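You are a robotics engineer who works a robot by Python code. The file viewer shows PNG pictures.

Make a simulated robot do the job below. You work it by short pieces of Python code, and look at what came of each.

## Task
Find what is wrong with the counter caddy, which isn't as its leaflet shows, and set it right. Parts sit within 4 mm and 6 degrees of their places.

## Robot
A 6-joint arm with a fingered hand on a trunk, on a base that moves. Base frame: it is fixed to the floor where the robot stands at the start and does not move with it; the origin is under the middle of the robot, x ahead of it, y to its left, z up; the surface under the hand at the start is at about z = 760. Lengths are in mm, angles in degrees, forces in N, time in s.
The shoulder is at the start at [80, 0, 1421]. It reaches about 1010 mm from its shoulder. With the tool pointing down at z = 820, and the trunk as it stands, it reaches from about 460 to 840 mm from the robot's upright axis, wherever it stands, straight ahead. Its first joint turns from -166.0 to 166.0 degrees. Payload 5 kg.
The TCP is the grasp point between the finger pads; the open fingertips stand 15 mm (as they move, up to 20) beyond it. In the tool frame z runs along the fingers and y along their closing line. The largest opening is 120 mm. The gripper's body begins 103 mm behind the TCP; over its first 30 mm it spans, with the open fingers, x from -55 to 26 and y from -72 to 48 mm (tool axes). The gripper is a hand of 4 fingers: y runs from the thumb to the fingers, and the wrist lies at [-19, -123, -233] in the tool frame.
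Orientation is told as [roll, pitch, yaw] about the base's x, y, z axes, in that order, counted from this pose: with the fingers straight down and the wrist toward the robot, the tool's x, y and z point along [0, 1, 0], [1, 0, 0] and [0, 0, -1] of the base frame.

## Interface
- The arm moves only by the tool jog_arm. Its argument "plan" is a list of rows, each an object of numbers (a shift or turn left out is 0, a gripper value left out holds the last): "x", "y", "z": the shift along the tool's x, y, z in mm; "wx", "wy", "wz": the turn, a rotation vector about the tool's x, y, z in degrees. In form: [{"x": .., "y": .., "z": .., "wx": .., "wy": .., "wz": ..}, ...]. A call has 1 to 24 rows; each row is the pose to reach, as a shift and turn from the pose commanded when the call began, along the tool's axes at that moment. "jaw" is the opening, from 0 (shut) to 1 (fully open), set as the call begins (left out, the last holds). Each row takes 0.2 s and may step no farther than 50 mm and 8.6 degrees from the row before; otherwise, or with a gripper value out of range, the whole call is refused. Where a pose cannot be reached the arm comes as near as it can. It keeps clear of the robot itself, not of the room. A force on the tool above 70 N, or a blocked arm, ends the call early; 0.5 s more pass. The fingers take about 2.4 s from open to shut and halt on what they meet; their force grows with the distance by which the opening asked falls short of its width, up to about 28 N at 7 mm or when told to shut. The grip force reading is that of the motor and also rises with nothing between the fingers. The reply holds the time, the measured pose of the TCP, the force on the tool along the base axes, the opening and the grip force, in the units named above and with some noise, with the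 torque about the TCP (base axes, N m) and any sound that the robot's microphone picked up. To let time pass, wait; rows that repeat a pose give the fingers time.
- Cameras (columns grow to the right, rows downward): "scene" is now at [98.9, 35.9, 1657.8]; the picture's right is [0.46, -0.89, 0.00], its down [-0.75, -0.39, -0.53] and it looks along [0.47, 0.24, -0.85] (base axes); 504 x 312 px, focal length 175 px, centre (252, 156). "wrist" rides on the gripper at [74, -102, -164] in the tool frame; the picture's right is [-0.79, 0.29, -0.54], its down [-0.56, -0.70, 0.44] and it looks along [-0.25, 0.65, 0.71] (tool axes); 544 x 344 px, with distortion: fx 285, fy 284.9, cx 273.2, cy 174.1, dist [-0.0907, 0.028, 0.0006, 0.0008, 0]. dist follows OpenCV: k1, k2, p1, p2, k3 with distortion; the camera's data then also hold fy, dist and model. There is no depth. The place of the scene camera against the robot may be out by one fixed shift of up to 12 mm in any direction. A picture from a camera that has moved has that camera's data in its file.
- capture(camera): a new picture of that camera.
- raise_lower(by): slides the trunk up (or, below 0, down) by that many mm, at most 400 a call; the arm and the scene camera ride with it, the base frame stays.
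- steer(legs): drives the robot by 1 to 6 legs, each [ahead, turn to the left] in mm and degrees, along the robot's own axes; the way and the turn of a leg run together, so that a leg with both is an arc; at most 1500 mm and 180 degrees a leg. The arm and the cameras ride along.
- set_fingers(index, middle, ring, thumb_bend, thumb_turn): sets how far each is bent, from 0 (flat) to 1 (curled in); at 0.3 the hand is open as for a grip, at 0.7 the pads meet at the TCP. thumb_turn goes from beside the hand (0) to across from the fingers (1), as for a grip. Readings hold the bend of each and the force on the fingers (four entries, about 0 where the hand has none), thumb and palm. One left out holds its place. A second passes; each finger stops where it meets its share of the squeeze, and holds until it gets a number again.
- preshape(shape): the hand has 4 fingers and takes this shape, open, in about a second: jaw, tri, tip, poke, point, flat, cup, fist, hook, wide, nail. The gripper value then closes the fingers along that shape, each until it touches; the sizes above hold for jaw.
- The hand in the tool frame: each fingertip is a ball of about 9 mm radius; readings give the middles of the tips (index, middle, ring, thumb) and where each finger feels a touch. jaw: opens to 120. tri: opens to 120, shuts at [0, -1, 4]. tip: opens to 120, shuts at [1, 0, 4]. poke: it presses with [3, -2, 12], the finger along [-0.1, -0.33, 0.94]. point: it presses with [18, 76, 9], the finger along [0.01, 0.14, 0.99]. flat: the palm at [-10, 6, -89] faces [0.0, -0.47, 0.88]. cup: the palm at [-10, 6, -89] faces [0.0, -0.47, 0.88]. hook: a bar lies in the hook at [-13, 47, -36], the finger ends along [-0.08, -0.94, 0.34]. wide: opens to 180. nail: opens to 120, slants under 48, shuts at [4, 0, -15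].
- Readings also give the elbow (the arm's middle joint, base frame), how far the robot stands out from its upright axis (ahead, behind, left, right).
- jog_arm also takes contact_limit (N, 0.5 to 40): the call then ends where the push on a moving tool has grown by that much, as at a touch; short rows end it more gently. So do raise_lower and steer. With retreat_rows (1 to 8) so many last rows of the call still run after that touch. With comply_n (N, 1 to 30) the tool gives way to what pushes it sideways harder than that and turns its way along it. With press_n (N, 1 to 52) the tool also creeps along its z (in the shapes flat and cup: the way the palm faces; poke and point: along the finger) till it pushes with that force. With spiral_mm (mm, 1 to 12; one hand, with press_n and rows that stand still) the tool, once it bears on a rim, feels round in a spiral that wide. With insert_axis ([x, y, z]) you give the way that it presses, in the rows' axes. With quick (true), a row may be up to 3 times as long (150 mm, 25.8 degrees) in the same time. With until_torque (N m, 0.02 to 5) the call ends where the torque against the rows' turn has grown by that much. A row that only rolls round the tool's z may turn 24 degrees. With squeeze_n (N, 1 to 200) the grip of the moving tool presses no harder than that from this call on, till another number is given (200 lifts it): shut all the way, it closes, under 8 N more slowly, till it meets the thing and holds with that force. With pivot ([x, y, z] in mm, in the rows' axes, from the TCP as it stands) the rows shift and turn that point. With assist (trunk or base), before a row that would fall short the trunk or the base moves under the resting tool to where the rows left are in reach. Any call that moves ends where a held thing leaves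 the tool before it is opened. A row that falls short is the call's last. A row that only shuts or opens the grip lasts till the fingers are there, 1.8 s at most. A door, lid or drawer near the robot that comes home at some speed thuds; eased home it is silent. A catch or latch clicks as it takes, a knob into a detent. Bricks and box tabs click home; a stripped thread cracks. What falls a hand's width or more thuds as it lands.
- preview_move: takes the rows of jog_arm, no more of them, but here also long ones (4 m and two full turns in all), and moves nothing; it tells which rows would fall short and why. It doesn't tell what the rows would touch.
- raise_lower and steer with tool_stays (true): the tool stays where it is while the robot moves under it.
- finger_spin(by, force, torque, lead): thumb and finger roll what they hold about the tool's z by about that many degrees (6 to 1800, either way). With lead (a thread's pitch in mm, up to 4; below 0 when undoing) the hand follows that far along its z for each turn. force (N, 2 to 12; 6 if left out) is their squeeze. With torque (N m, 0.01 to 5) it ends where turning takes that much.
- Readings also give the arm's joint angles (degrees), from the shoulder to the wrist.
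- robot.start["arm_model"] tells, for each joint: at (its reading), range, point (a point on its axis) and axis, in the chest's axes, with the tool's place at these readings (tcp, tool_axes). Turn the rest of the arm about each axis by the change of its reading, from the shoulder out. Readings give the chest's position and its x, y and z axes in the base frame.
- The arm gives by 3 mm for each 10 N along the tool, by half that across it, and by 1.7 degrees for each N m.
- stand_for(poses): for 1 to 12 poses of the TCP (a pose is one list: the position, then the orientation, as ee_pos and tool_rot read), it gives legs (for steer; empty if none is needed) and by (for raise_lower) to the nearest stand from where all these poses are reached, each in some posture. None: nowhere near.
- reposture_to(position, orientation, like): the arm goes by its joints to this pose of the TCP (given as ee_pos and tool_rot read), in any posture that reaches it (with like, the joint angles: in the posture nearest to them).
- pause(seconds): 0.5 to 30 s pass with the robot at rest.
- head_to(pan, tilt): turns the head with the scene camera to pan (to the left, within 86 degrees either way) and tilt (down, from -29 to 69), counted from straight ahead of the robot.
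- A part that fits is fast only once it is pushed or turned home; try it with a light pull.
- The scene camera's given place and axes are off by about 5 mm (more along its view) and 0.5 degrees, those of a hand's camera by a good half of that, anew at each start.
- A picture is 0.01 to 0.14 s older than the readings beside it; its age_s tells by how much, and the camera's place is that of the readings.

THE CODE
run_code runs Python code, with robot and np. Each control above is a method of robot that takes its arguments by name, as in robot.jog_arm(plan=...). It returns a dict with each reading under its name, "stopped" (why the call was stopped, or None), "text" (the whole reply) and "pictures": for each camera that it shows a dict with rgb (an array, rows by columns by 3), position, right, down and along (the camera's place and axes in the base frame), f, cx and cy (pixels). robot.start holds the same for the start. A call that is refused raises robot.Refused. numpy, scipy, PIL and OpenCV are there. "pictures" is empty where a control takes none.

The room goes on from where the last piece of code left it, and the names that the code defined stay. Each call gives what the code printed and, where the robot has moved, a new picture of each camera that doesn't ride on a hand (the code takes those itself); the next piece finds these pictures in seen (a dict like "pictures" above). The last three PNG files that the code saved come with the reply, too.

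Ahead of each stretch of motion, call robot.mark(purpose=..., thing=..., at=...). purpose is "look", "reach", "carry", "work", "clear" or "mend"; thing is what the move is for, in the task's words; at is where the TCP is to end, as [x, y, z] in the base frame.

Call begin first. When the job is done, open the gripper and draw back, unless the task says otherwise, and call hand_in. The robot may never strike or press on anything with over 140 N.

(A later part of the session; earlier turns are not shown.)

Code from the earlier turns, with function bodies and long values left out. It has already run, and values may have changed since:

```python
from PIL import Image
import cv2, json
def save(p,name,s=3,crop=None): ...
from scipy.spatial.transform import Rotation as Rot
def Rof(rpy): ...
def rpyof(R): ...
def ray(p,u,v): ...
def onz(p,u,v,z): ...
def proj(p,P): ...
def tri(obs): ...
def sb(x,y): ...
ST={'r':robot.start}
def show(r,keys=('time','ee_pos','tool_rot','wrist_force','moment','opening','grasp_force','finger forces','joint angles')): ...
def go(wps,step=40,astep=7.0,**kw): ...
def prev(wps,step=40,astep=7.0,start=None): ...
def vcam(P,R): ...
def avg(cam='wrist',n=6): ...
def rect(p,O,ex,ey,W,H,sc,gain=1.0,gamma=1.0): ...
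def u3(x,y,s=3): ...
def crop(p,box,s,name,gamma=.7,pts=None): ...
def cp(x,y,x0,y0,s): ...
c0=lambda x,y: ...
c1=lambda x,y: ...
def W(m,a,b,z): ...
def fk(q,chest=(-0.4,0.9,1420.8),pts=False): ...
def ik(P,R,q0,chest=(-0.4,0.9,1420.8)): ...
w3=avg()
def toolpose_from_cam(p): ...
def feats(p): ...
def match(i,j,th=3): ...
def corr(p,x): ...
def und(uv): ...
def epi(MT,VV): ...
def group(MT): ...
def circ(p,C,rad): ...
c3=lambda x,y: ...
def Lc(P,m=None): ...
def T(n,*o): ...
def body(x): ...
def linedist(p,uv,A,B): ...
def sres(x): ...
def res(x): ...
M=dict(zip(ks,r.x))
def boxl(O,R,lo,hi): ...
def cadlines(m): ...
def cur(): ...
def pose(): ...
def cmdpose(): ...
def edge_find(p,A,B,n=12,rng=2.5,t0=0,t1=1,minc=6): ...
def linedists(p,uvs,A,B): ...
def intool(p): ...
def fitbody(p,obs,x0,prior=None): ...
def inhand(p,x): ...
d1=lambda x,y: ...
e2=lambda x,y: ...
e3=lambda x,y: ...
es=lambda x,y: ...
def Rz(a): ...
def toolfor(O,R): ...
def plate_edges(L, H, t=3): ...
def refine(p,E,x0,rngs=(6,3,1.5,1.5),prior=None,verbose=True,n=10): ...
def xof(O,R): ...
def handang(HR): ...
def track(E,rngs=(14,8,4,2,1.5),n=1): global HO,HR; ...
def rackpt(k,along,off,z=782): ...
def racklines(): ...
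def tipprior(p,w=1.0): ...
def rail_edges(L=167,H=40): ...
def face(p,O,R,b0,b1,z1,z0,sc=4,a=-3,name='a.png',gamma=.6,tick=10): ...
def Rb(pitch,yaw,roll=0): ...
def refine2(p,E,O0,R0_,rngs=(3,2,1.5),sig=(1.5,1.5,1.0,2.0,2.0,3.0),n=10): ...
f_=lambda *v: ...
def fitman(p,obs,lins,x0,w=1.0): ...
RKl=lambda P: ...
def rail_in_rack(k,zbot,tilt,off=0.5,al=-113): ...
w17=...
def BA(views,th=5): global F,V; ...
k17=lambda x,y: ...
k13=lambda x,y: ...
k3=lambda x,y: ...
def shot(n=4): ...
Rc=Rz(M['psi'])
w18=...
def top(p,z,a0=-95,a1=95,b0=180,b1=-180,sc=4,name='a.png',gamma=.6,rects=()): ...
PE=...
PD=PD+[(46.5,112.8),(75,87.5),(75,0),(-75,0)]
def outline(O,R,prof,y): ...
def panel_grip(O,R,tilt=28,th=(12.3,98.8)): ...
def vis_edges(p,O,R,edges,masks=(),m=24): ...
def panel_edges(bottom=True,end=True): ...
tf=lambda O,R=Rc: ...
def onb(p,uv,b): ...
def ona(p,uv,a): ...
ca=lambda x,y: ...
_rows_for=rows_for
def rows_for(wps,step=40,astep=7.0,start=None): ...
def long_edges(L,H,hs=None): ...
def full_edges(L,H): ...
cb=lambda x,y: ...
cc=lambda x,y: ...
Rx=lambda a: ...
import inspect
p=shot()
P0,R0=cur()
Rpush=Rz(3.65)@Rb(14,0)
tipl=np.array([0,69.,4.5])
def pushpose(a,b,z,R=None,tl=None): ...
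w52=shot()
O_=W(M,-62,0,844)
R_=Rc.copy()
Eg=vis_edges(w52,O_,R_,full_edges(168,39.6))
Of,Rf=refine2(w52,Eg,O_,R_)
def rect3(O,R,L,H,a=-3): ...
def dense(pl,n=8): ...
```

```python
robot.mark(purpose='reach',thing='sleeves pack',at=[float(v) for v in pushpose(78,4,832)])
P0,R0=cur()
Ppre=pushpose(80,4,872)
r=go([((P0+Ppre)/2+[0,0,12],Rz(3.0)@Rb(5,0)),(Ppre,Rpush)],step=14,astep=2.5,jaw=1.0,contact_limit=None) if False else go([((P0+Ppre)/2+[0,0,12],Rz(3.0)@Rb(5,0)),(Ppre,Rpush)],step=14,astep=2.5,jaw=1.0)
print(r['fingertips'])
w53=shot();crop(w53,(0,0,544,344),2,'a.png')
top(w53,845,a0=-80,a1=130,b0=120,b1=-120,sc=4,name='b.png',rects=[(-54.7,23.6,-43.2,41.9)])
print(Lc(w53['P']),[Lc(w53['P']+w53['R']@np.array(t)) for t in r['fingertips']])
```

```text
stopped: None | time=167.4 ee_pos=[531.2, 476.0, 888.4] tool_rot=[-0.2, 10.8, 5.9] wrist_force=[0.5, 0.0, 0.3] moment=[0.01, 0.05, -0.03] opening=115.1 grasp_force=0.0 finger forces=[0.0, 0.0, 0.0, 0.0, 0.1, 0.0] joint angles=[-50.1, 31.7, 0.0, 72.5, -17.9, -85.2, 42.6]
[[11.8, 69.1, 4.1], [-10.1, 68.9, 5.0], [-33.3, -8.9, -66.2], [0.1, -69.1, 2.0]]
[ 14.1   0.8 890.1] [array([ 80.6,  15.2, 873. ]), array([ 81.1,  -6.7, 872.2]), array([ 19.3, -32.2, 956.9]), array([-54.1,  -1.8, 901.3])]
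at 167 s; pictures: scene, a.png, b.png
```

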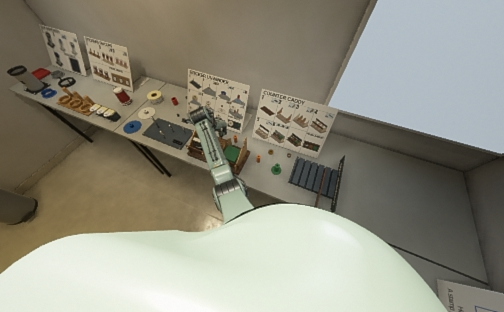

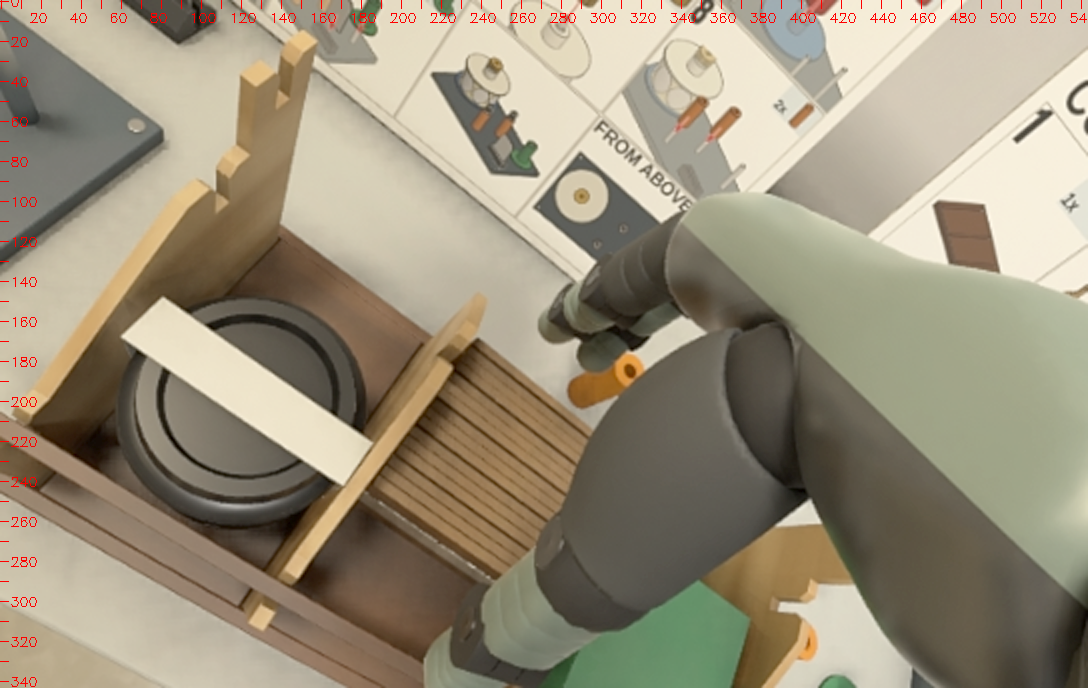

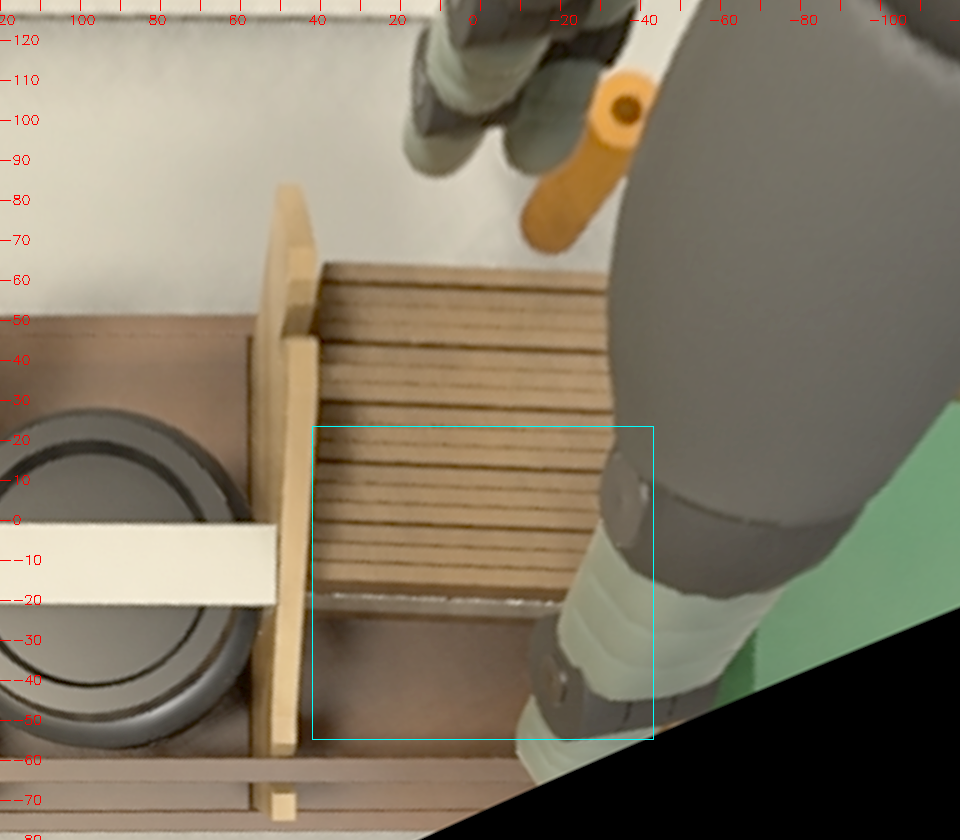

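```python
P,R=cur();print(P,rpyof(R));Pc_,Rc_=cmdpose();print(Pc_,rpyof(Rc_))
print([ (j['at'],j['range']) for j in robot.start['arm_model']['joints']] if isinstance(robot.start['arm_model'],dict) and 'joints' in robot.start['arm_model'] else robot.start['arm_model'])
tipl=np.array([0.85,69.,4.55])
for pit in (14,12):
    Rp_=Rz(3.65)@Rb(pit,0)
    prev([(pushpose(78,4,832,Rp_),Rp_),(pushpose(32,4,832,Rp_),Rp_)],step=15)
```

```text
[530.  476.2 890.1] [-0.3 14.1  3.7]
[529.4 475.8 888.8] [-0.  14.1  3.7]
{'at': [-71.63, 39.31, 0.0, 78.07, -35.62, -101.47, 59.32], 'range': [[-164.0, 164.0], [-66.0, 124.0], [0.0, 0.0], [2.0, 147.0], [-164.0, 164.0], [-115.0, 115.0], [-172.0, 172.0]], 'point': [[79.9, -0.3, 105.1], [79.9, -0.3, 0.1], [104.3, 73.2, -94.4], [170.6, 273.0, -290.3], [206.7, 381.5, -274.7], [271.3, 576.3, -168.4], [313.5, 576.3, -224.3]], 'axis': [[0.0001, 0.0002, -1.0], [0.9491, -0.3151, 0.0], [0.0, 0.0, 0.0], [0.9491, -0.3151, 0.0], [0.2798, 0.8427, 0.46], [0.6871, -0.5104, 0.5171], [0.6015, 0.0003, -0.7989]], 'slides': [False, False, False, False, False, False, False], 'tcp': [394.2, 595.8, -401.4], 'tool_axes': [[0.0, 1.0, 0.0004], [1.0, 0.0, -0.0004], [-0.0004, 0.0004, -1.0]]}
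every row is in reach
fingertips at the last pose, as now bent (base frame): [[546.0, 492.0, 831.0], [548.0, 469.0, 830.0], [488.0, 440.0, 914.0], [413.0, 466.0, 859.0]]
every row is in reach
fingertips at the last pose, as now bent (base frame): [[546.0, 492.0, 831.0], [548.0, 469.0, 830.0], [485.0, 440.0, 912.0], [412.0, 466.0, 854.0]]
at 167 s; pictures: scene
```

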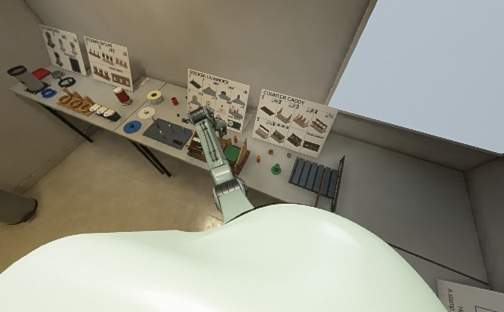

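```python
Rpush=Rz(2.7)@Rb(14,0)
r=go([(pushpose(79,3.5,833),Rpush)],step=14,contact_limit=6)
if r['stopped'] is None:
    robot.mark(purpose='work',thing='sleeves pack',at=[float(v) for v in pushpose(35,3.5,833)])
    r=go([(pushpose(37,3.5,833),Rpush)],step=6,contact_limit=8)
w54=shot();crop(w54,(0,0,544,344),2,'a.png')
top(w54,845,a0=-80,a1=130,b0=120,b1=-120,sc=4,name='b.png',rects=[(-54.7,23.6,-43.2,41.9)])
print(r['finger forces'],r['touch'])
print(Lc(w54['P']),[Lc(w54['P']+w54['R']@np.array(t)) for t in r['fingertips']])
```

```text
stopped: None | time=169.4 ee_pos=[527.3, 476.4, 848.3] tool_rot=[0.4, 11.0, 4.9] wrist_force=[0.5, 0.0, -0.1] moment=[-0.01, 0.04, 0.01] opening=115.1 grasp_force=0.1 finger forces=[0.1, 0.1, 0.0, 0.0, 0.0, 0.0] joint angles=[-50.2, 30.8, 0.0, 67.3, -18.1, -79.6, 45.7]
stopped: None | time=171.5 ee_pos=[485.5, 472.5, 848.6] tool_rot=[0.0, 10.5, 5.0] wrist_force=[1.5, 0.2, 0.1] moment=[0.03, -0.03, 0.03] opening=114.3 grasp_force=0.0 finger forces=[1.4, 0.0, 0.0, 0.1, 0.1, 0.0] joint angles=[-53.7, 26.1, 0.0, 75.3, -19.6, -83.6, 47.8]
[1.4, 0.0, 0.0, 0.1, 0.1, 0.0] [[11.9, 57.1, -8.0], None, None, None]
[-31.5   0.9 850.2] [array([ 35.2,  14.4, 834.3]), array([ 35.5,  -7.6, 832.6]), array([-27.3, -32.4, 916.8]), array([-99.8,  -0.6, 860.9])]
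at 171 s; pictures: scene, a.png, b.png
```

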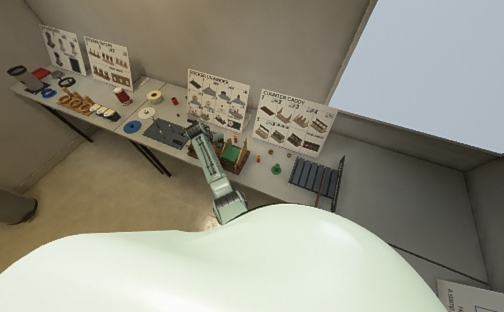

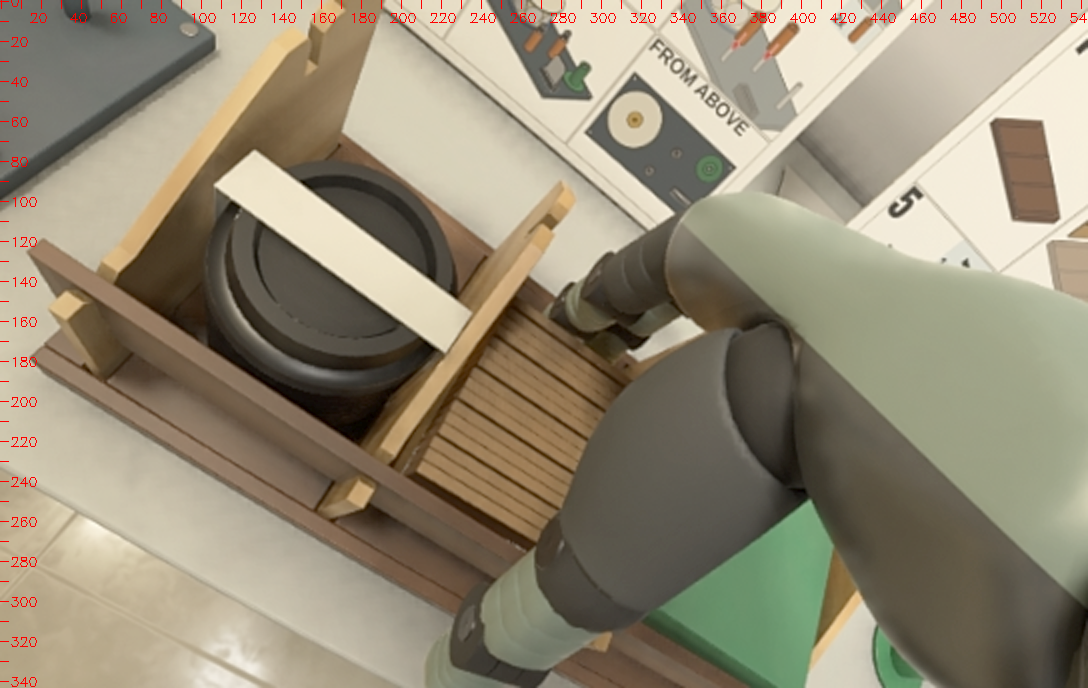

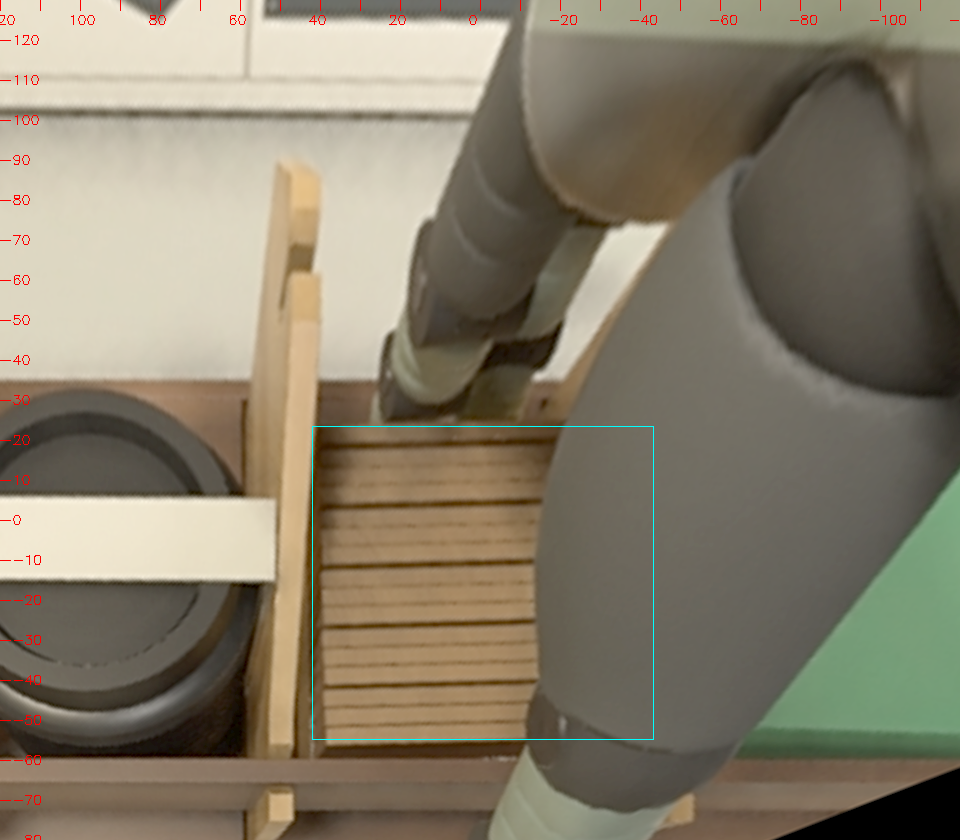

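```python
for nm in ['w0','w1','w2','w3','w4','w5','w6','w12','w13','w17','w18','w19','w20','w21']:
    if nm in globals() and isinstance(globals()[nm],dict) and 'position' in globals()[nm]:
        print(nm,Lc(np.array(globals()[nm]['position'])))
print('now',Lc(np.array(w54['position'])))
RS=[(-54.7,23.6,-43.2,41.9)]
top(w18,845,a0=-75,a1=45,b0=70,b1=-70,sc=6,name='a.png',rects=RS)
top(w54,845,a0=-75,a1=45,b0=70,b1=-70,sc=6,name='b.png',rects=RS)
r_=robot.capture(camera='wrist');print({k:v for k,v in r_.items() if k not in('pictures',)})
```

```text
w0 [-210.6  208.6 1183. ]
w1 [-153.4 -102.5 1184.7]
w2 [ -94.4 -385.4 1115.9]
w3 [ -52.3   15.6 1168.5]
w4 [ -24.3  105.6 1066.7]
w5 [ -29.1  101.  1066.6]
w6 [ -36.3   79.6 1139. ]
w12 [ -74.    76.6 1031.6]
w13 [ -73.9   76.2 1079.1]
w17 [-137.6  -39.  1111.5]
w18 [-143.9   71.8 1041.2]
w19 [-112.3   73.5 1040.4]
w20 [-132.2   50.2 1049.2]
w21 [-189.9   73.6 1013.3]
now [-104.6   72.5 1030.3]
{'stopped': None, 'text': 'taken', 'taken': ''}
at 171 s; pictures: a.png, b.png
```

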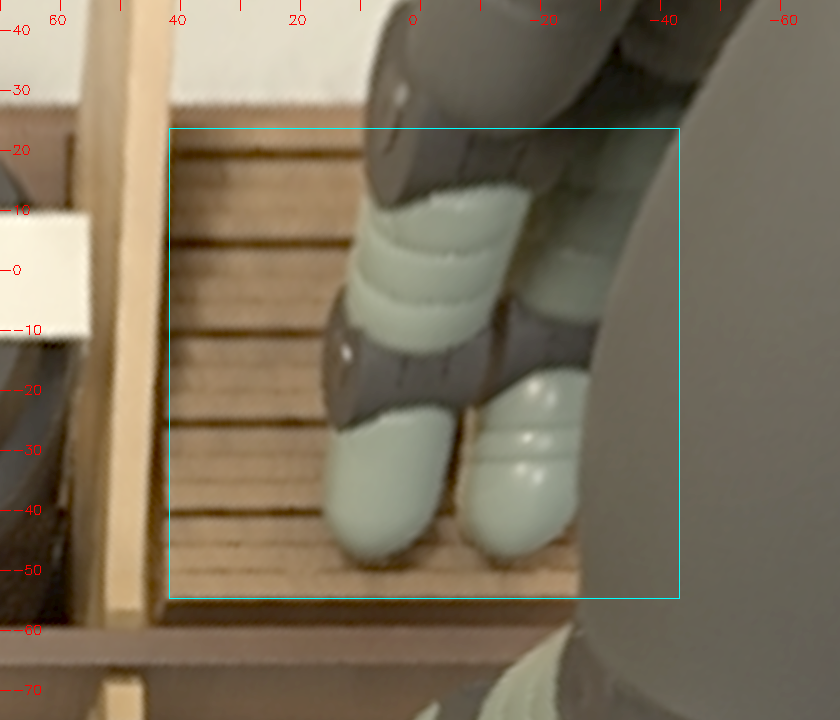

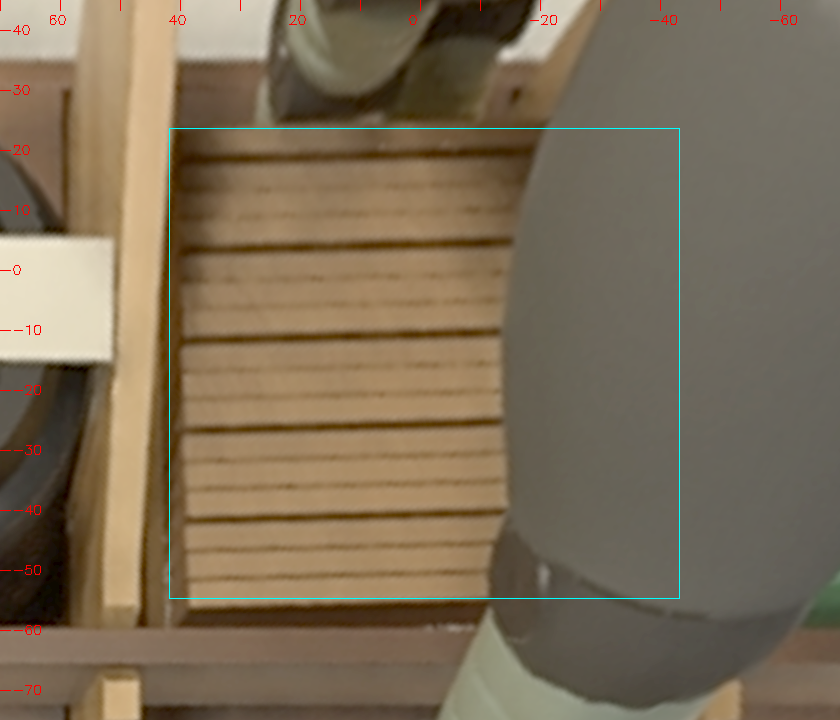

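```python
ims=[]
lst=['w4','w12','w18','w33','w35','w36','w50','w52','w53','w54']
for nm in lst:
    top(globals()[nm],864.6,a0=-65,a1=35,b0=160,b1=35,sc=3,name='t.png',rects=[(-25,-6,56.5,141.5)])
    im=np.array(Image.open('t.png'));cv2.putText(im,nm,(150,285),0,.8,(255,255,0),2);ims.append(im)
os_=np.concatenate([np.concatenate(ims[i:i+4]+[ims[0]*0]*(4-len(ims[i:i+4])),1) for i in range(0,len(ims),4)],0)
import os;os.remove('t.png')
Image.fromarray(os_).save('a.png')
```

```text
at 171 s; pictures: a.png
```

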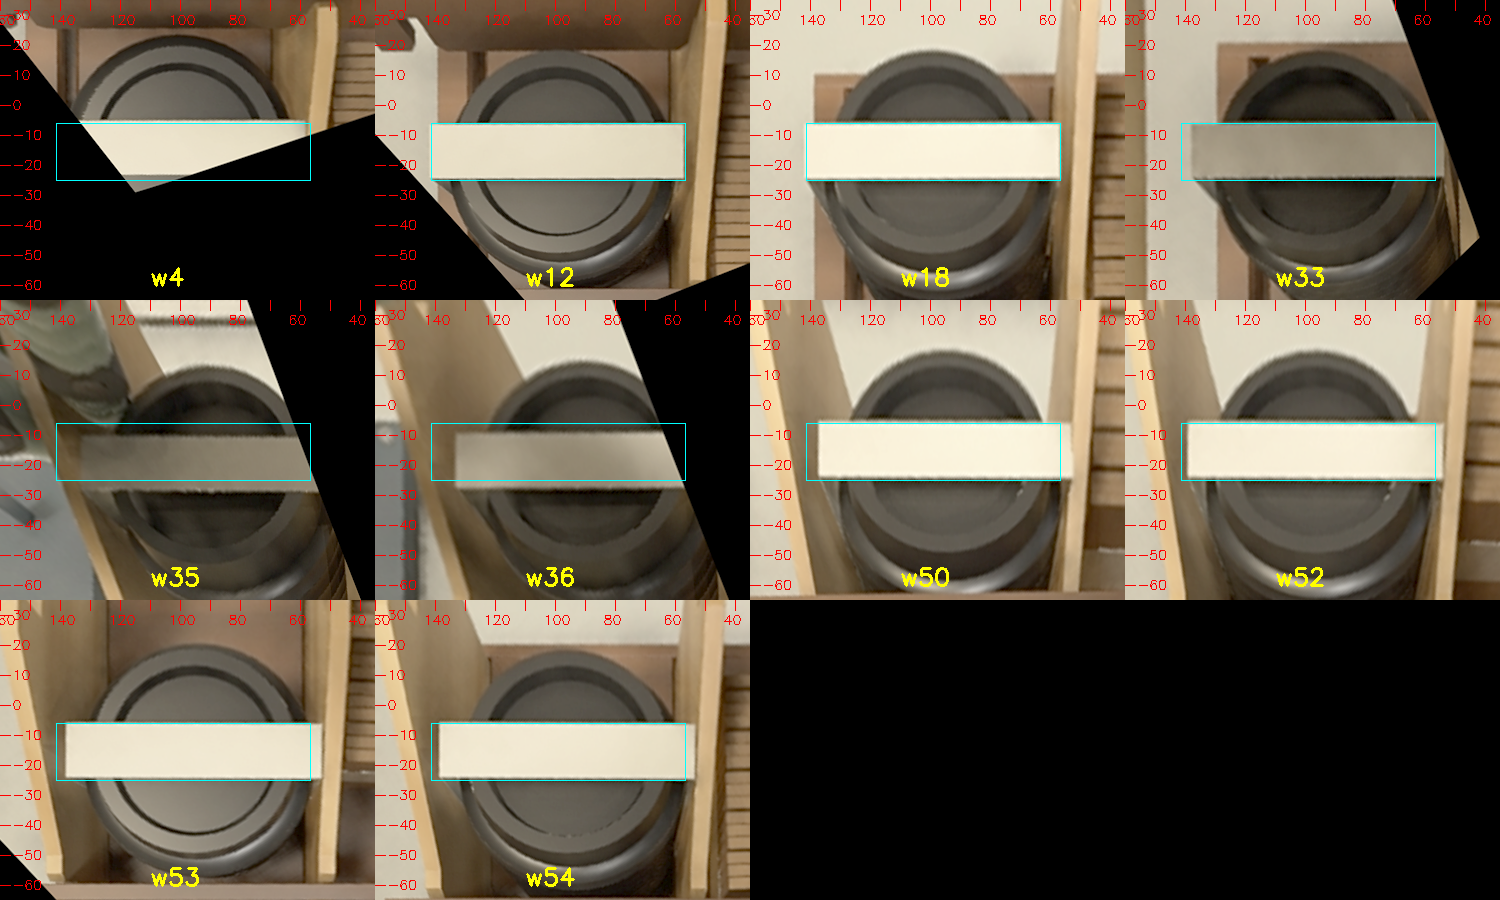

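```python
from scipy.ndimage import map_coordinates
import matplotlib; matplotlib.use('Agg'); import matplotlib.pyplot as plt
def prof(p,z,a0,a1,bs):
    out=[]
    for a in np.linspace(a0,a1,9):
        uv=proj(p,np.array([W(M,a,b,z) for b in bs]))
        out.append(np.stack([map_coordinates(p['rgb'][...,c].astype(float),[uv[:,1],uv[:,0]],order=1) for c in range(3)],1))
    return np.mean(out,0)
fig,ax=plt.subplots(3,1,figsize=(12,12))
for nm in ['w12','w18','w50','w52','w53','w54']:
    p=globals()[nm]
    bs=np.arange(36,66,.1);v=prof(p,864.6,-16,-8,bs);ax[0].plot(bs,v[:,2],label=nm)
    bs=np.arange(128,150,.1);v=prof(p,864.6,-20,-10,bs);ax[1].plot(bs,v[:,2],label=nm)
for nm in ['w12','w18','w19','w54']:
    p=globals()[nm]
    bs=np.arange(30,58,.1);v=prof(p,845,-52,-44,bs);ax[2].plot(bs,v[:,0],label=nm)
for a in ax: a.legend();a.grid(True,which='both');a.minorticks_on()
plt.tight_layout();plt.savefig('a.png');plt.close()
```

```text
Traceback (most recent call last):
  File "code99", line 2, in <module>
    import matplotlib; matplotlib.use('Agg'); import matplotlib.pyplot as plt
    ^^^^^^^^^^^^^^^^^
ModuleNotFoundError: No module named 'matplotlib'
at 171 s; pictures: none, as the robot has not moved
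```

```python
from scipy.ndimage import map_coordinates, gaussian_filter1d
from scipy.signal import find_peaks
def prof(p,z,a0,a1,bs):
    out=[]
    for a in np.linspace(a0,a1,9):
        uv=proj(p,np.array([W(M,a,b,z) for b in bs]))
        out.append(np.stack([map_coordinates(p['rgb'][...,c].astype(float),[uv[:,1],uv[:,0]],order=1) for c in range(3)],1))
    return np.mean(out,0)
def edges1(bs,v,n=5):
    g=gaussian_filter1d(v.mean(1),3,order=1)*10;i,_=find_peaks(abs(g),height=6);i=sorted(sorted(i,key=lambda k:-abs(g[k]))[:n])
    return ' '.join(f"{bs[k]:.1f}({g[k]:+.0f})" for k in i)
ims=[]
for nm in ['w12','w18','w50','w52','w53','w54']:
    p=globals()[nm]
    bs=np.arange(36,66,.1);e1=edges1(bs,prof(p,864.6,-16,-8,bs))
    bs=np.arange(128,150,.1);e2=edges1(bs,prof(p,864.6,-20,-10,bs),2)
    print(nm,e1,'|',e2)
    top(p,864.6,a0=-35,a1=5,b0=70,b1=30,sc=10,name='a.png');im=np.array(Image.open('a.png'));cv2.putText(im,nm,(150,385),0,.8,(255,255,0),2);ims.append(im)
for nm in ['w12','w18','w19','w54']:
    p=globals()[nm];bs=np.arange(30,58,.1)
    print(nm,'sleeves front',edges1(bs,prof(p,845,-50,-42,bs)),'| back',edges1(bs,prof(p,845,6,14,bs)))
Image.fromarray(np.concatenate([np.concatenate(ims[:3],1),np.concatenate(ims[3:],1)],0)).save('a.png')
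```

```text
w12 42.1(-13) 46.4(+81) 52.4(-55) 57.3(+107) | 142.0(-40)
w18 38.4(-9) 41.0(-6) 46.1(+91) 52.1(-60) 56.9(+100) | 142.0(-40)
w50 41.3(-7) 45.4(-14) 46.9(+86) 52.0(-6) 53.2(+36) | 137.3(-128) 146.8(+55)
w52 40.5(-10) 47.1(+64) 52.8(-44) 54.2(+78) | 139.2(-115) 147.3(+62)
w53 40.2(-9) 44.4(-12) 45.9(+86) 51.7(-61) 53.0(+92) | 138.2(-119) 146.1(+40)
w54 40.2(-12) 42.9(-8) 46.5(+80) 52.3(-55) 53.6(+82) | 138.7(-135) 146.0(+43)
w12 sleeves front 31.4(+7) 43.1(-37) 46.5(+89) 52.6(-60) 56.8(-19) | back 32.9(-7) 35.6(-8) 41.5(+78) 48.5(-40) 57.4(-12)
w18 sleeves front 42.6(-37) 46.1(+69) 52.2(-60) 54.5(-12) 57.5(-11) | back 32.8(-8) 42.8(+79) 49.6(-47) 55.1(+35) 57.4(-13)
w19 sleeves front 43.7(-34) 47.1(+67) 53.3(-52) 56.3(-17) | back 33.7(-8) 43.4(+74) 50.3(-42) 55.7(+11) 57.4(-11)
w54 sleeves front 39.0(-29) 45.2(-12) 46.6(+79) 52.7(-57) 55.3(-15) | back 34.7(-9) 36.0(-9) 42.6(+75) 49.5(-47) 56.7(-9)
at 171 s; pictures: a.png
```

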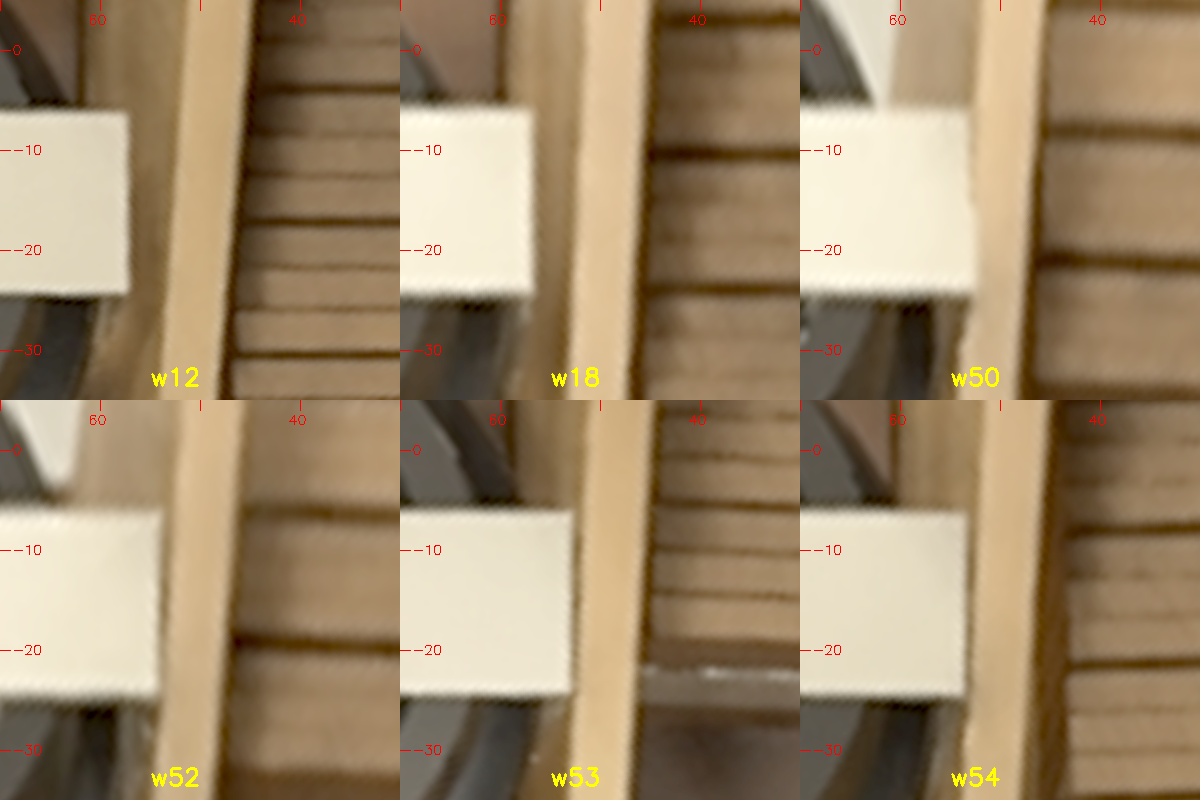

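```python
for nm in ['w3','w17','w16','w20','w41','w42','w43','w44','w45']:
    p=globals()[nm];print(nm,'cam',Lc(np.array(p['position'])))
p=w17
for (a0,a1) in [(-50,-42),(-20,-10),(8,16)]:
    bs=np.arange(30,58,.1);print(edges1(bs,prof(p,845,a0,a1,bs)),end=' | ');bs=np.arange(-66,-34,.1);print(edges1(bs,prof(p,845,a0,a1,bs)))
top(w17,845,a0=-75,a1=45,b0=70,b1=-90,sc=6,name='a.png',rects=RS)
top(w3,845,a0=-75,a1=45,b0=70,b1=-90,sc=6,name='b.png',rects=RS)
for i in range(18,29):
    p=globals()['w%d'%i];r_=p.get('r')
    if r_: print(i,Lc(p['P']),rpyof(p['R']),r_['shape'],r_['opening'],r_['wrist_force'],r_['fingertips'][:2],r_['fingertips'][3],r_['touch'])
```

```text
w3 cam [ -52.3   15.6 1168.5]
w17 cam [-137.6  -39.  1111.5]
w16 cam [  50.  -498.4 1011.3]
w20 cam [-132.2   50.2 1049.2]
w41 cam [-131.5 -170.6 1077.7]
w42 cam [-131.1 -174.9  998.4]
w43 cam [-129.  -176.2  978.8]
w44 cam [-131.7 -173.4  973.4]
w45 cam [-164.6 -181.9 1033.7]
42.4(-37) 46.8(+72) 52.9(-79) | -59.7(-29) -57.8(+10) -55.1(-24) -44.7(-9) -42.7(+49)
38.4(-8) 42.1(-18) 47.1(+8) 51.6(+47) 57.4(-35) | -60.6(-30) -58.7(+7) -56.2(-19) -42.6(+43)
42.5(-16) 46.9(+8) 56.2(+46) | -61.6(-19) -59.2(+8) -51.5(-10) -49.2(-15) -42.6(+35)
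18 [-63.5  -2.2 865.3] [-0.  10.7  1.2] tri 25.6 [1.0, -0.1, 0.4] [[10.7, 22.1, 4.9], [-10.4, 22.5, 5.4]] [-0.2, -22.6, 3.5] [[5.6, 24.4, 14.7], None, None, None]
19 [-31.9   0.5 864.1] [ 0.3 10.8  1.3] tri 26.1 [-1.4, -0.9, 4.7] [[10.7, 22.1, 4.9], [-10.4, 22.5, 5.4]] [-0.2, -22.6, 3.5] [[6.9, 22.6, 15.1], None, None, None]
20 [-47.7   9.3 864.6] [11.1  9.5  2.2] tri 25.5 [-1.9, 0.2, 5.5] [[10.7, 22.1, 4.9], [-11.8, 19.6, 4.1]] [-0.2, -22.6, 3.5] [None, [-16.5, 15.5, 14.6], None, None]
21 [-75.6  -0.3 857.1] [ 0.3 -0.7  1.5] tri 50.2 [-4.5, 0.5, 3.8] [[11.1, 34.3, 5.0], [-11.7, 35.8, 4.8]] [-0.1, -35.4, 3.7] [[6.9, 38.4, 13.3], [-12.2, 37.7, 13.7], None, None]
22 [-59.5  -1.3 855.3] [ 0.4 -0.5  1.6] tri 50.6 [-1.6, -0.1, 2.4] [[11.1, 34.3, 5.0], [-11.8, 33.9, 4.5]] [-0.1, -35.4, 3.7] [[7.4, 41.3, 11.4], [-15.9, 39.7, 11.9], None, None]
23 [-68.1  -0.2 885.1] [0.3 0.  1.4] tri 4.8 [0.0, -0.1, -0.5] [[11.2, 8.4, 5.0], [-12.0, 9.6, 2.7]] [0.6, -10.8, 3.4] [[11.7, 1.9, 4.2], [-11.2, 3.0, 1.6], None, [-0.2, -2.6, 3.4]]
24 [-62.2  -0.9 848. ] [-0.2 -1.  -1. ] tri 4.7 [0.2, 1.4, 0.7] [[12.3, 9.1, 5.2], [-11.4, 10.4, 2.0]] [0.6, -10.8, 3.4] [[10.9, 2.2, 4.6], [-12.3, 2.7, 1.9], None, [1.5, -2.8, 2.7]]
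25 [-64.    1.6 833.8] [0.2 0.1 1.2] tri 17.0 [-1.0, 0.4, 1.5] [[10.7, 18.4, 4.6], [-10.9, 17.1, 5.2]] [-0.3, -19.3, 4.5] [None, [-10.8, 47.5, -10.2], None, None]
26 [-71.5   1.4 890.8] [0.3 0.3 1.2] tri 1.1 [-0.1, -0.3, -0.8] [[11.2, 9.0, 5.4], [-11.3, 9.2, 5.5]] [0.7, -11.5, 3.4] [[11.5, 2.6, 5.0], [-11.8, 1.5, 4.3], None, [0.1, -3.3, 4.3]]
27 [ -35.8 -530.1  825.5] [  0.7  -0.3 -88.8] tri 2.1 [0.0, 0.1, -0.2] [[11.8, 8.6, 4.6], [-12.5, 9.7, 5.0]] [0.7, -11.5, 3.4] [[10.8, 2.0, 3.8], [-11.5, 3.0, 4.9], None, [0.6, -4.2, 3.9]]
28 [ -36.5 -527.9  789.4] [  1.1  -2.6 -90.5] tri 2.4 [0.9, -0.3, -0.3] [[11.8, 8.6, 4.6], [-12.5, 9.7, 5.0]] [0.7, -11.5, 3.4] [[10.9, 2.4, 3.8], [-12.5, 2.9, 4.4], None, [-0.2, -4.1, 2.9]]
at 171 s; pictures: a.png, b.png
```

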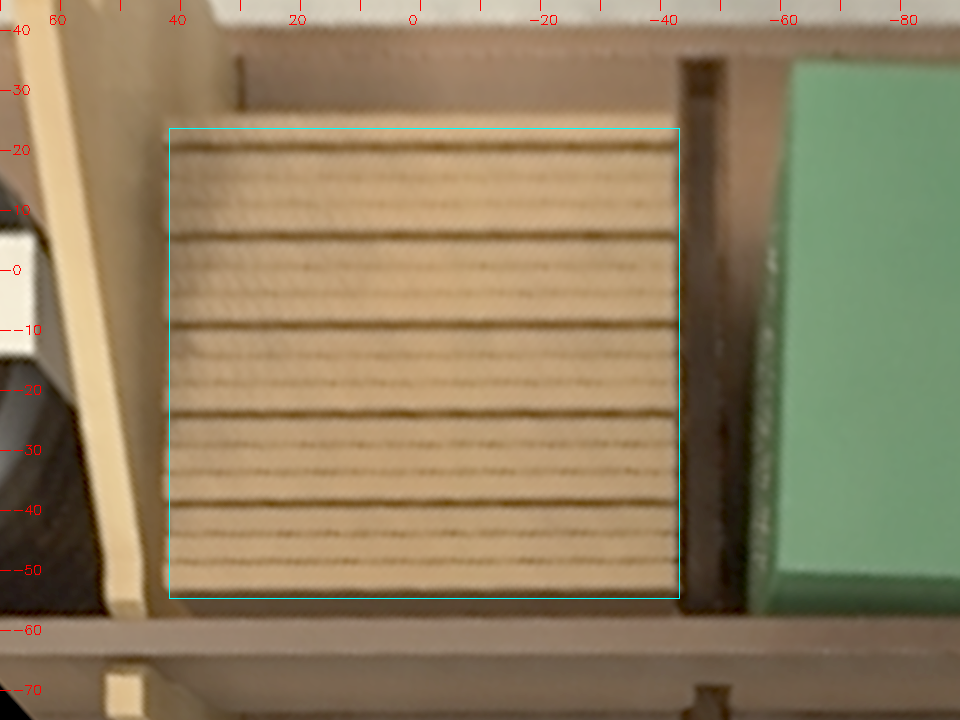

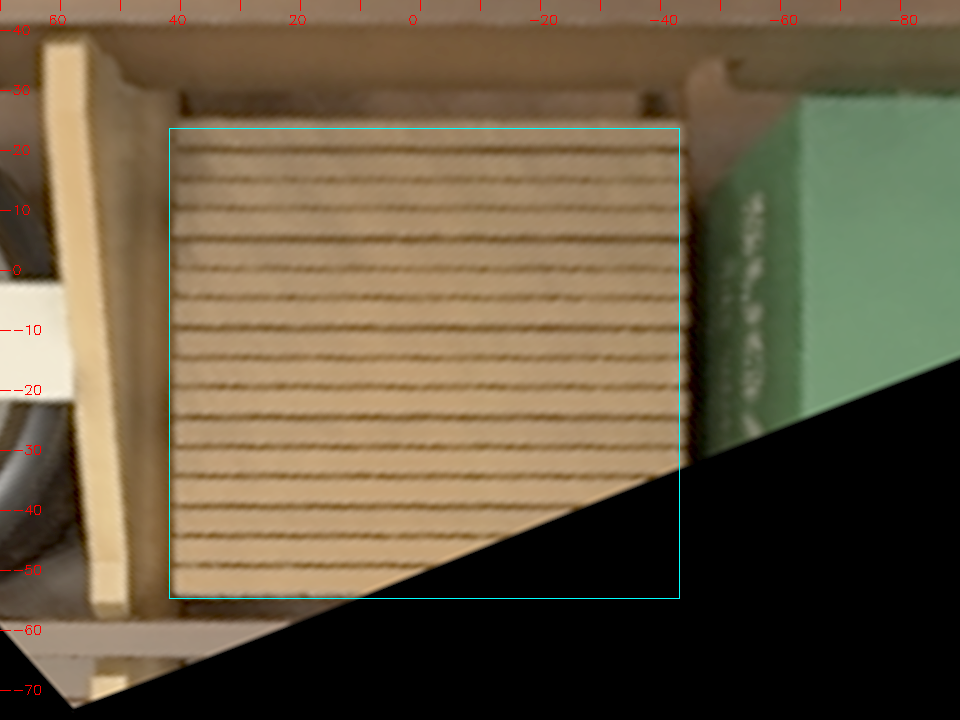

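```python
tipi=np.array([11.8,69.1,4.1])
ip=lambda a,b,z:pushpose(a,b,z,Rpush,tipi)
robot.mark(purpose='mend',thing='lids',at=[float(v) for v in ip(-35,53,863)])
wps=[(ip(40,14.4,846),Rpush),(ip(36,15,864),Rpush),(ip(-18,26,867),Rpush),(ip(-35,40,864),Rpush)]
prev(wps,step=20)
r=go(wps,step=20)
w55=shot();crop(w55,(130,80,400,300),4,'a.png')
print(r['finger forces'],r['touch'])
print(Lc(w55['P']),rpyof(w55['R']),[Lc(w55['P']+w55['R']@np.array(t)) for t in r['fingertips']])
Pc_,Rc_=cmdpose();print(Lc(Pc_+Rc_@tipi))
top(w55,845,a0=-75,a1=45,b0=70,b1=-90,sc=6,name='b.png',rects=RS)
```

```text
every row is in reach
fingertips at the last pose, as now bent (base frame): [[480.0, 511.0, 863.0], [481.0, 489.0, 862.0], [420.0, 462.0, 946.0], [346.0, 489.0, 891.0]]
stopped: None | time=173.2 ee_pos=[412.1, 495.6, 881.2] tool_rot=[0.0, 10.6, 4.5] wrist_force=[-0.1, -0.2, -0.4] moment=[0.0, -0.01, 0.0] opening=114.5 grasp_force=0.0 finger forces=[0.1, 0.0, 0.1, 0.0, 0.0, 0.0] joint angles=[-61.4, 23.8, 0.0, 84.4, -21.9, -92.8, 52.8]
Traceback (most recent call last):
  File "code102", line 8, in <module>
    print(r['finger forces'],r['touch'])
                             ~^^^^^^^^^
KeyError: 'touch'
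at 173 s; pictures: scene, a.png
```

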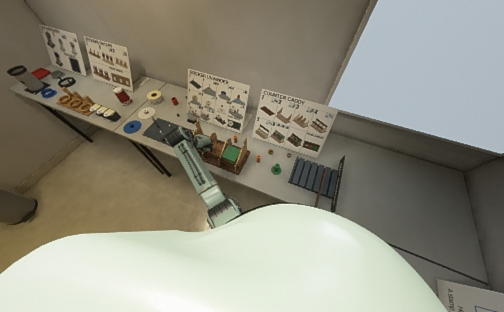

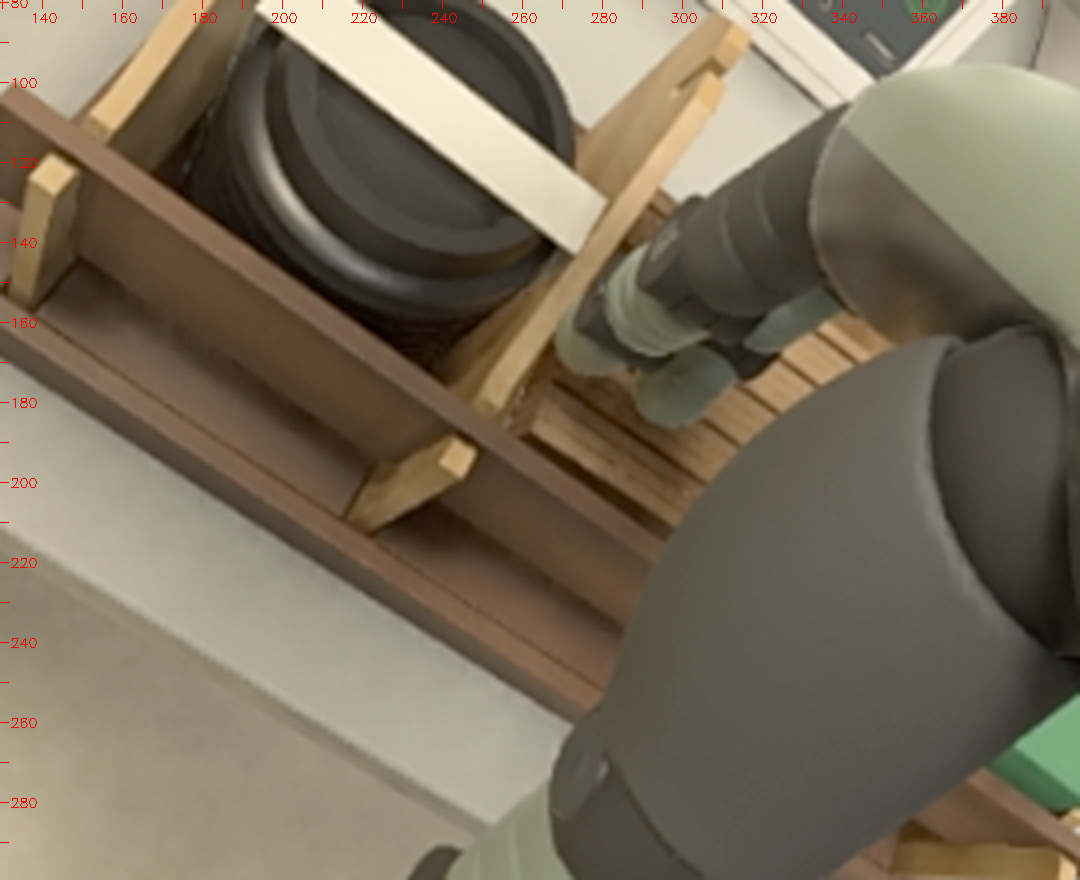

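```python
print(Lc(w55['P']),rpyof(w55['R']),[Lc(w55['P']+w55['R']@np.array(t)) for t in r['fingertips']])
Pc_,Rc_=cmdpose();print(Lc(Pc_+Rc_@tipi))
def lidmeas(p):
    bs=np.arange(36,66,.1);e1=edges1(bs,prof(p,864.6,-16,-8,bs))
    bs=np.arange(128,152,.1);e2=edges1(bs,prof(p,864.6,-20,-10,bs),3)
    print('right',e1,'| left',e2)
    for b in (70,99,128):
        aa=np.arange(-35,5,.1);v=np.mean([np.stack([map_coordinates(p['rgb'][...,c].astype(float),proj(p,np.array([W(M,a,b+db,864.6) for a in aa]))[:,::-1].T,order=1) for c in range(3)],1) for db in (-2,0,2)],0)
        print('  band a at b',b,edges1(aa,v,2))
lidmeas(w55);lidmeas(w18)
bs=np.arange(30,58,.1);print('sleeves',edges1(bs,prof(w55,845,-53,-48,bs)))
top(w55,864.6,a0=-70,a1=35,b0=160,b1=10,sc=6,name='a.png',rects=[(-25,-6,57.3,142)])
```

```text
[-101.    27.7  881.9] [-0.2 13.7  2.4] [array([-36. ,  39.4, 864.5]), array([-34. ,  18.8, 864.4]), array([-97.1,  -5.5, 948.7]), array([-169.3,   26.7,  892.6])]
[-34.1  39.5 863.1]
right 40.6(+37) 43.2(-31) 47.2(+50) 52.8(-25) 54.4(+55) | left 139.2(-102) 147.2(+66)
  band a at b 70 -23.8(+88) -5.3(-84)
  band a at b 99 -23.8(+103) -5.3(-92)
  band a at b 128 -23.6(+95) -5.1(-92)
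right 38.4(-9) 41.0(-6) 46.1(+91) 52.1(-60) 56.9(+100) | left 142.0(-40)
  band a at b 70 -24.3(+115) -5.8(-107)
  band a at b 99 -24.4(+127) -5.9(-115)
  band a at b 128 -24.5(+115) -6.0(-114)
sleeves 39.5(-15) 44.6(+15) 47.5(+41) 53.6(-36) 57.4(-9)
at 173 s; pictures: scene, a.png
```

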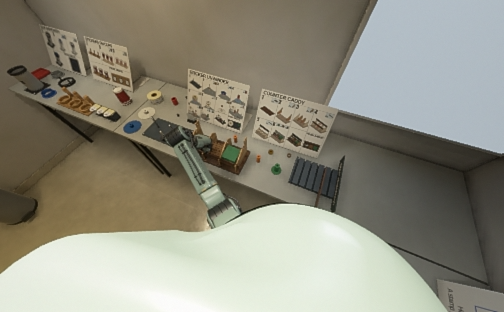

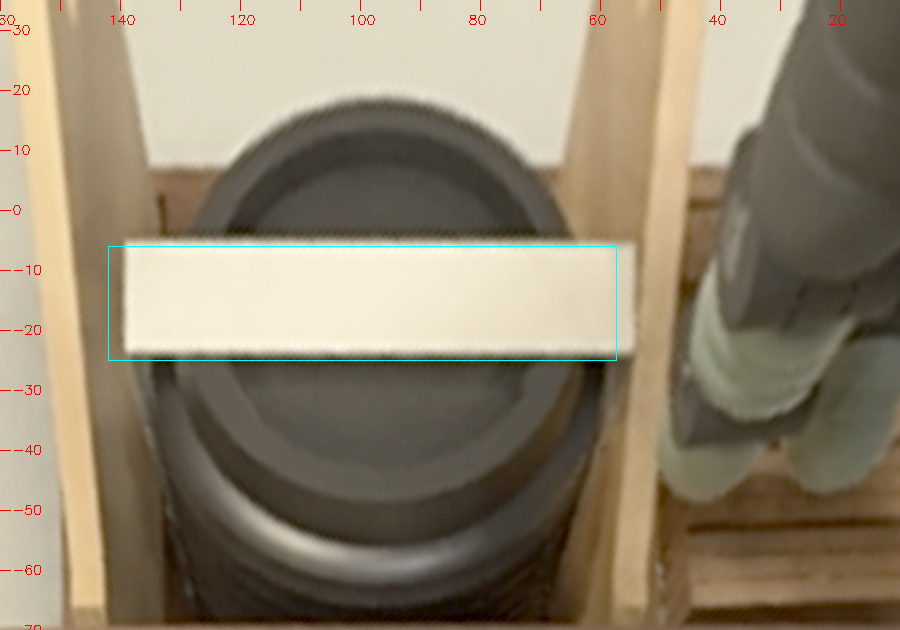

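```python
P,R=cur()
d=Rc@np.array([0.5,13.0,-1.0])
r=go([(P+d,R)],step=4,contact_limit=3.5)
w56=shot()
print(r['finger forces'],r.get('touch'))
print([Lc(w56['P']+w56['R']@np.array(t)) for t in r['fingertips']][:2])
lidmeas(w56)
top(w56,864.6,a0=-70,a1=35,b0=160,b1=10,sc=6,name='a.png',rects=[(-25,-6,57.3,142)])
```

```text
stopped: stopped in row 4: the force on the tool changed by as much as was asked; the commanded pose now lies on the row's line, as far along as the tool got | time=174.9 ee_pos=[412.6, 507.7, 880.5] tool_rot=[0.2, 10.4, 4.5] wrist_force=[-2.0, -0.3, 1.3] moment=[0.02, -0.17, -0.01] opening=114.9 grasp_force=0.0 finger forces=[3.4, 0.1, 0.1, 0.0, 0.0, 0.0] joint angles=[-62.0, 25.3, 0.0, 81.6, -22.2, -91.7, 53.8]
[3.4, 0.1, 0.1, 0.0, 0.0, 0.0] [[7.0, 77.4, 8.7], None, None, None]
[array([-33.5,  52.7, 864. ]), array([-32.8,  31.4, 863.4])]
right 48.2(+8) 54.1(+47) 59.7(+19) | left 141.2(-105) 150.1(+71)
  band a at b 70 -23.8(+75) -5.5(-79)
  band a at b 99 -23.8(+97) -5.4(-97)
  band a at b 128 -23.7(+95) -5.2(-90)
at 175 s; pictures: scene, a.png
```

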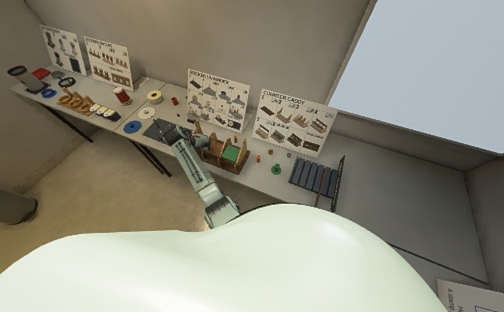

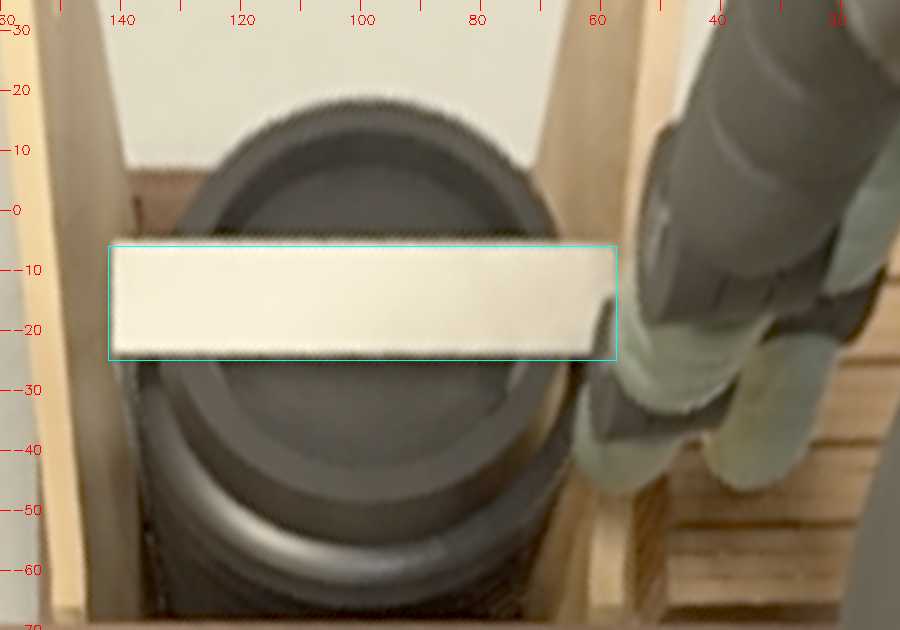

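```python
w57=shot(6);lidmeas(w57)
print([Lc(w57['P']+w57['R']@np.array(t)) for t in r['fingertips']][:2])
ims=[]
for p in (w55,w57):
    top(p,783,a0=-100,a1=200,b0=330,b1=20,sc=2.4,name='a.png');ims.append(np.array(Image.open('a.png')))
Image.fromarray(np.concatenate(ims,1)).save('a.png')
crop(w57,(130,60,400,280),4,'b.png')
```

```text
right 48.1(+8) 54.1(+47) 57.9(+10) 59.7(+20) | left 141.3(-104) 150.1(+71)
  band a at b 70 -23.8(+75) -5.5(-79)
  band a at b 99 -23.8(+97) -5.4(-97)
  band a at b 128 -23.7(+95) -5.2(-90)
[array([-33.5,  52.7, 864. ]), array([-32.8,  31.4, 863.4])]
at 175 s; pictures: a.png, b.png
```

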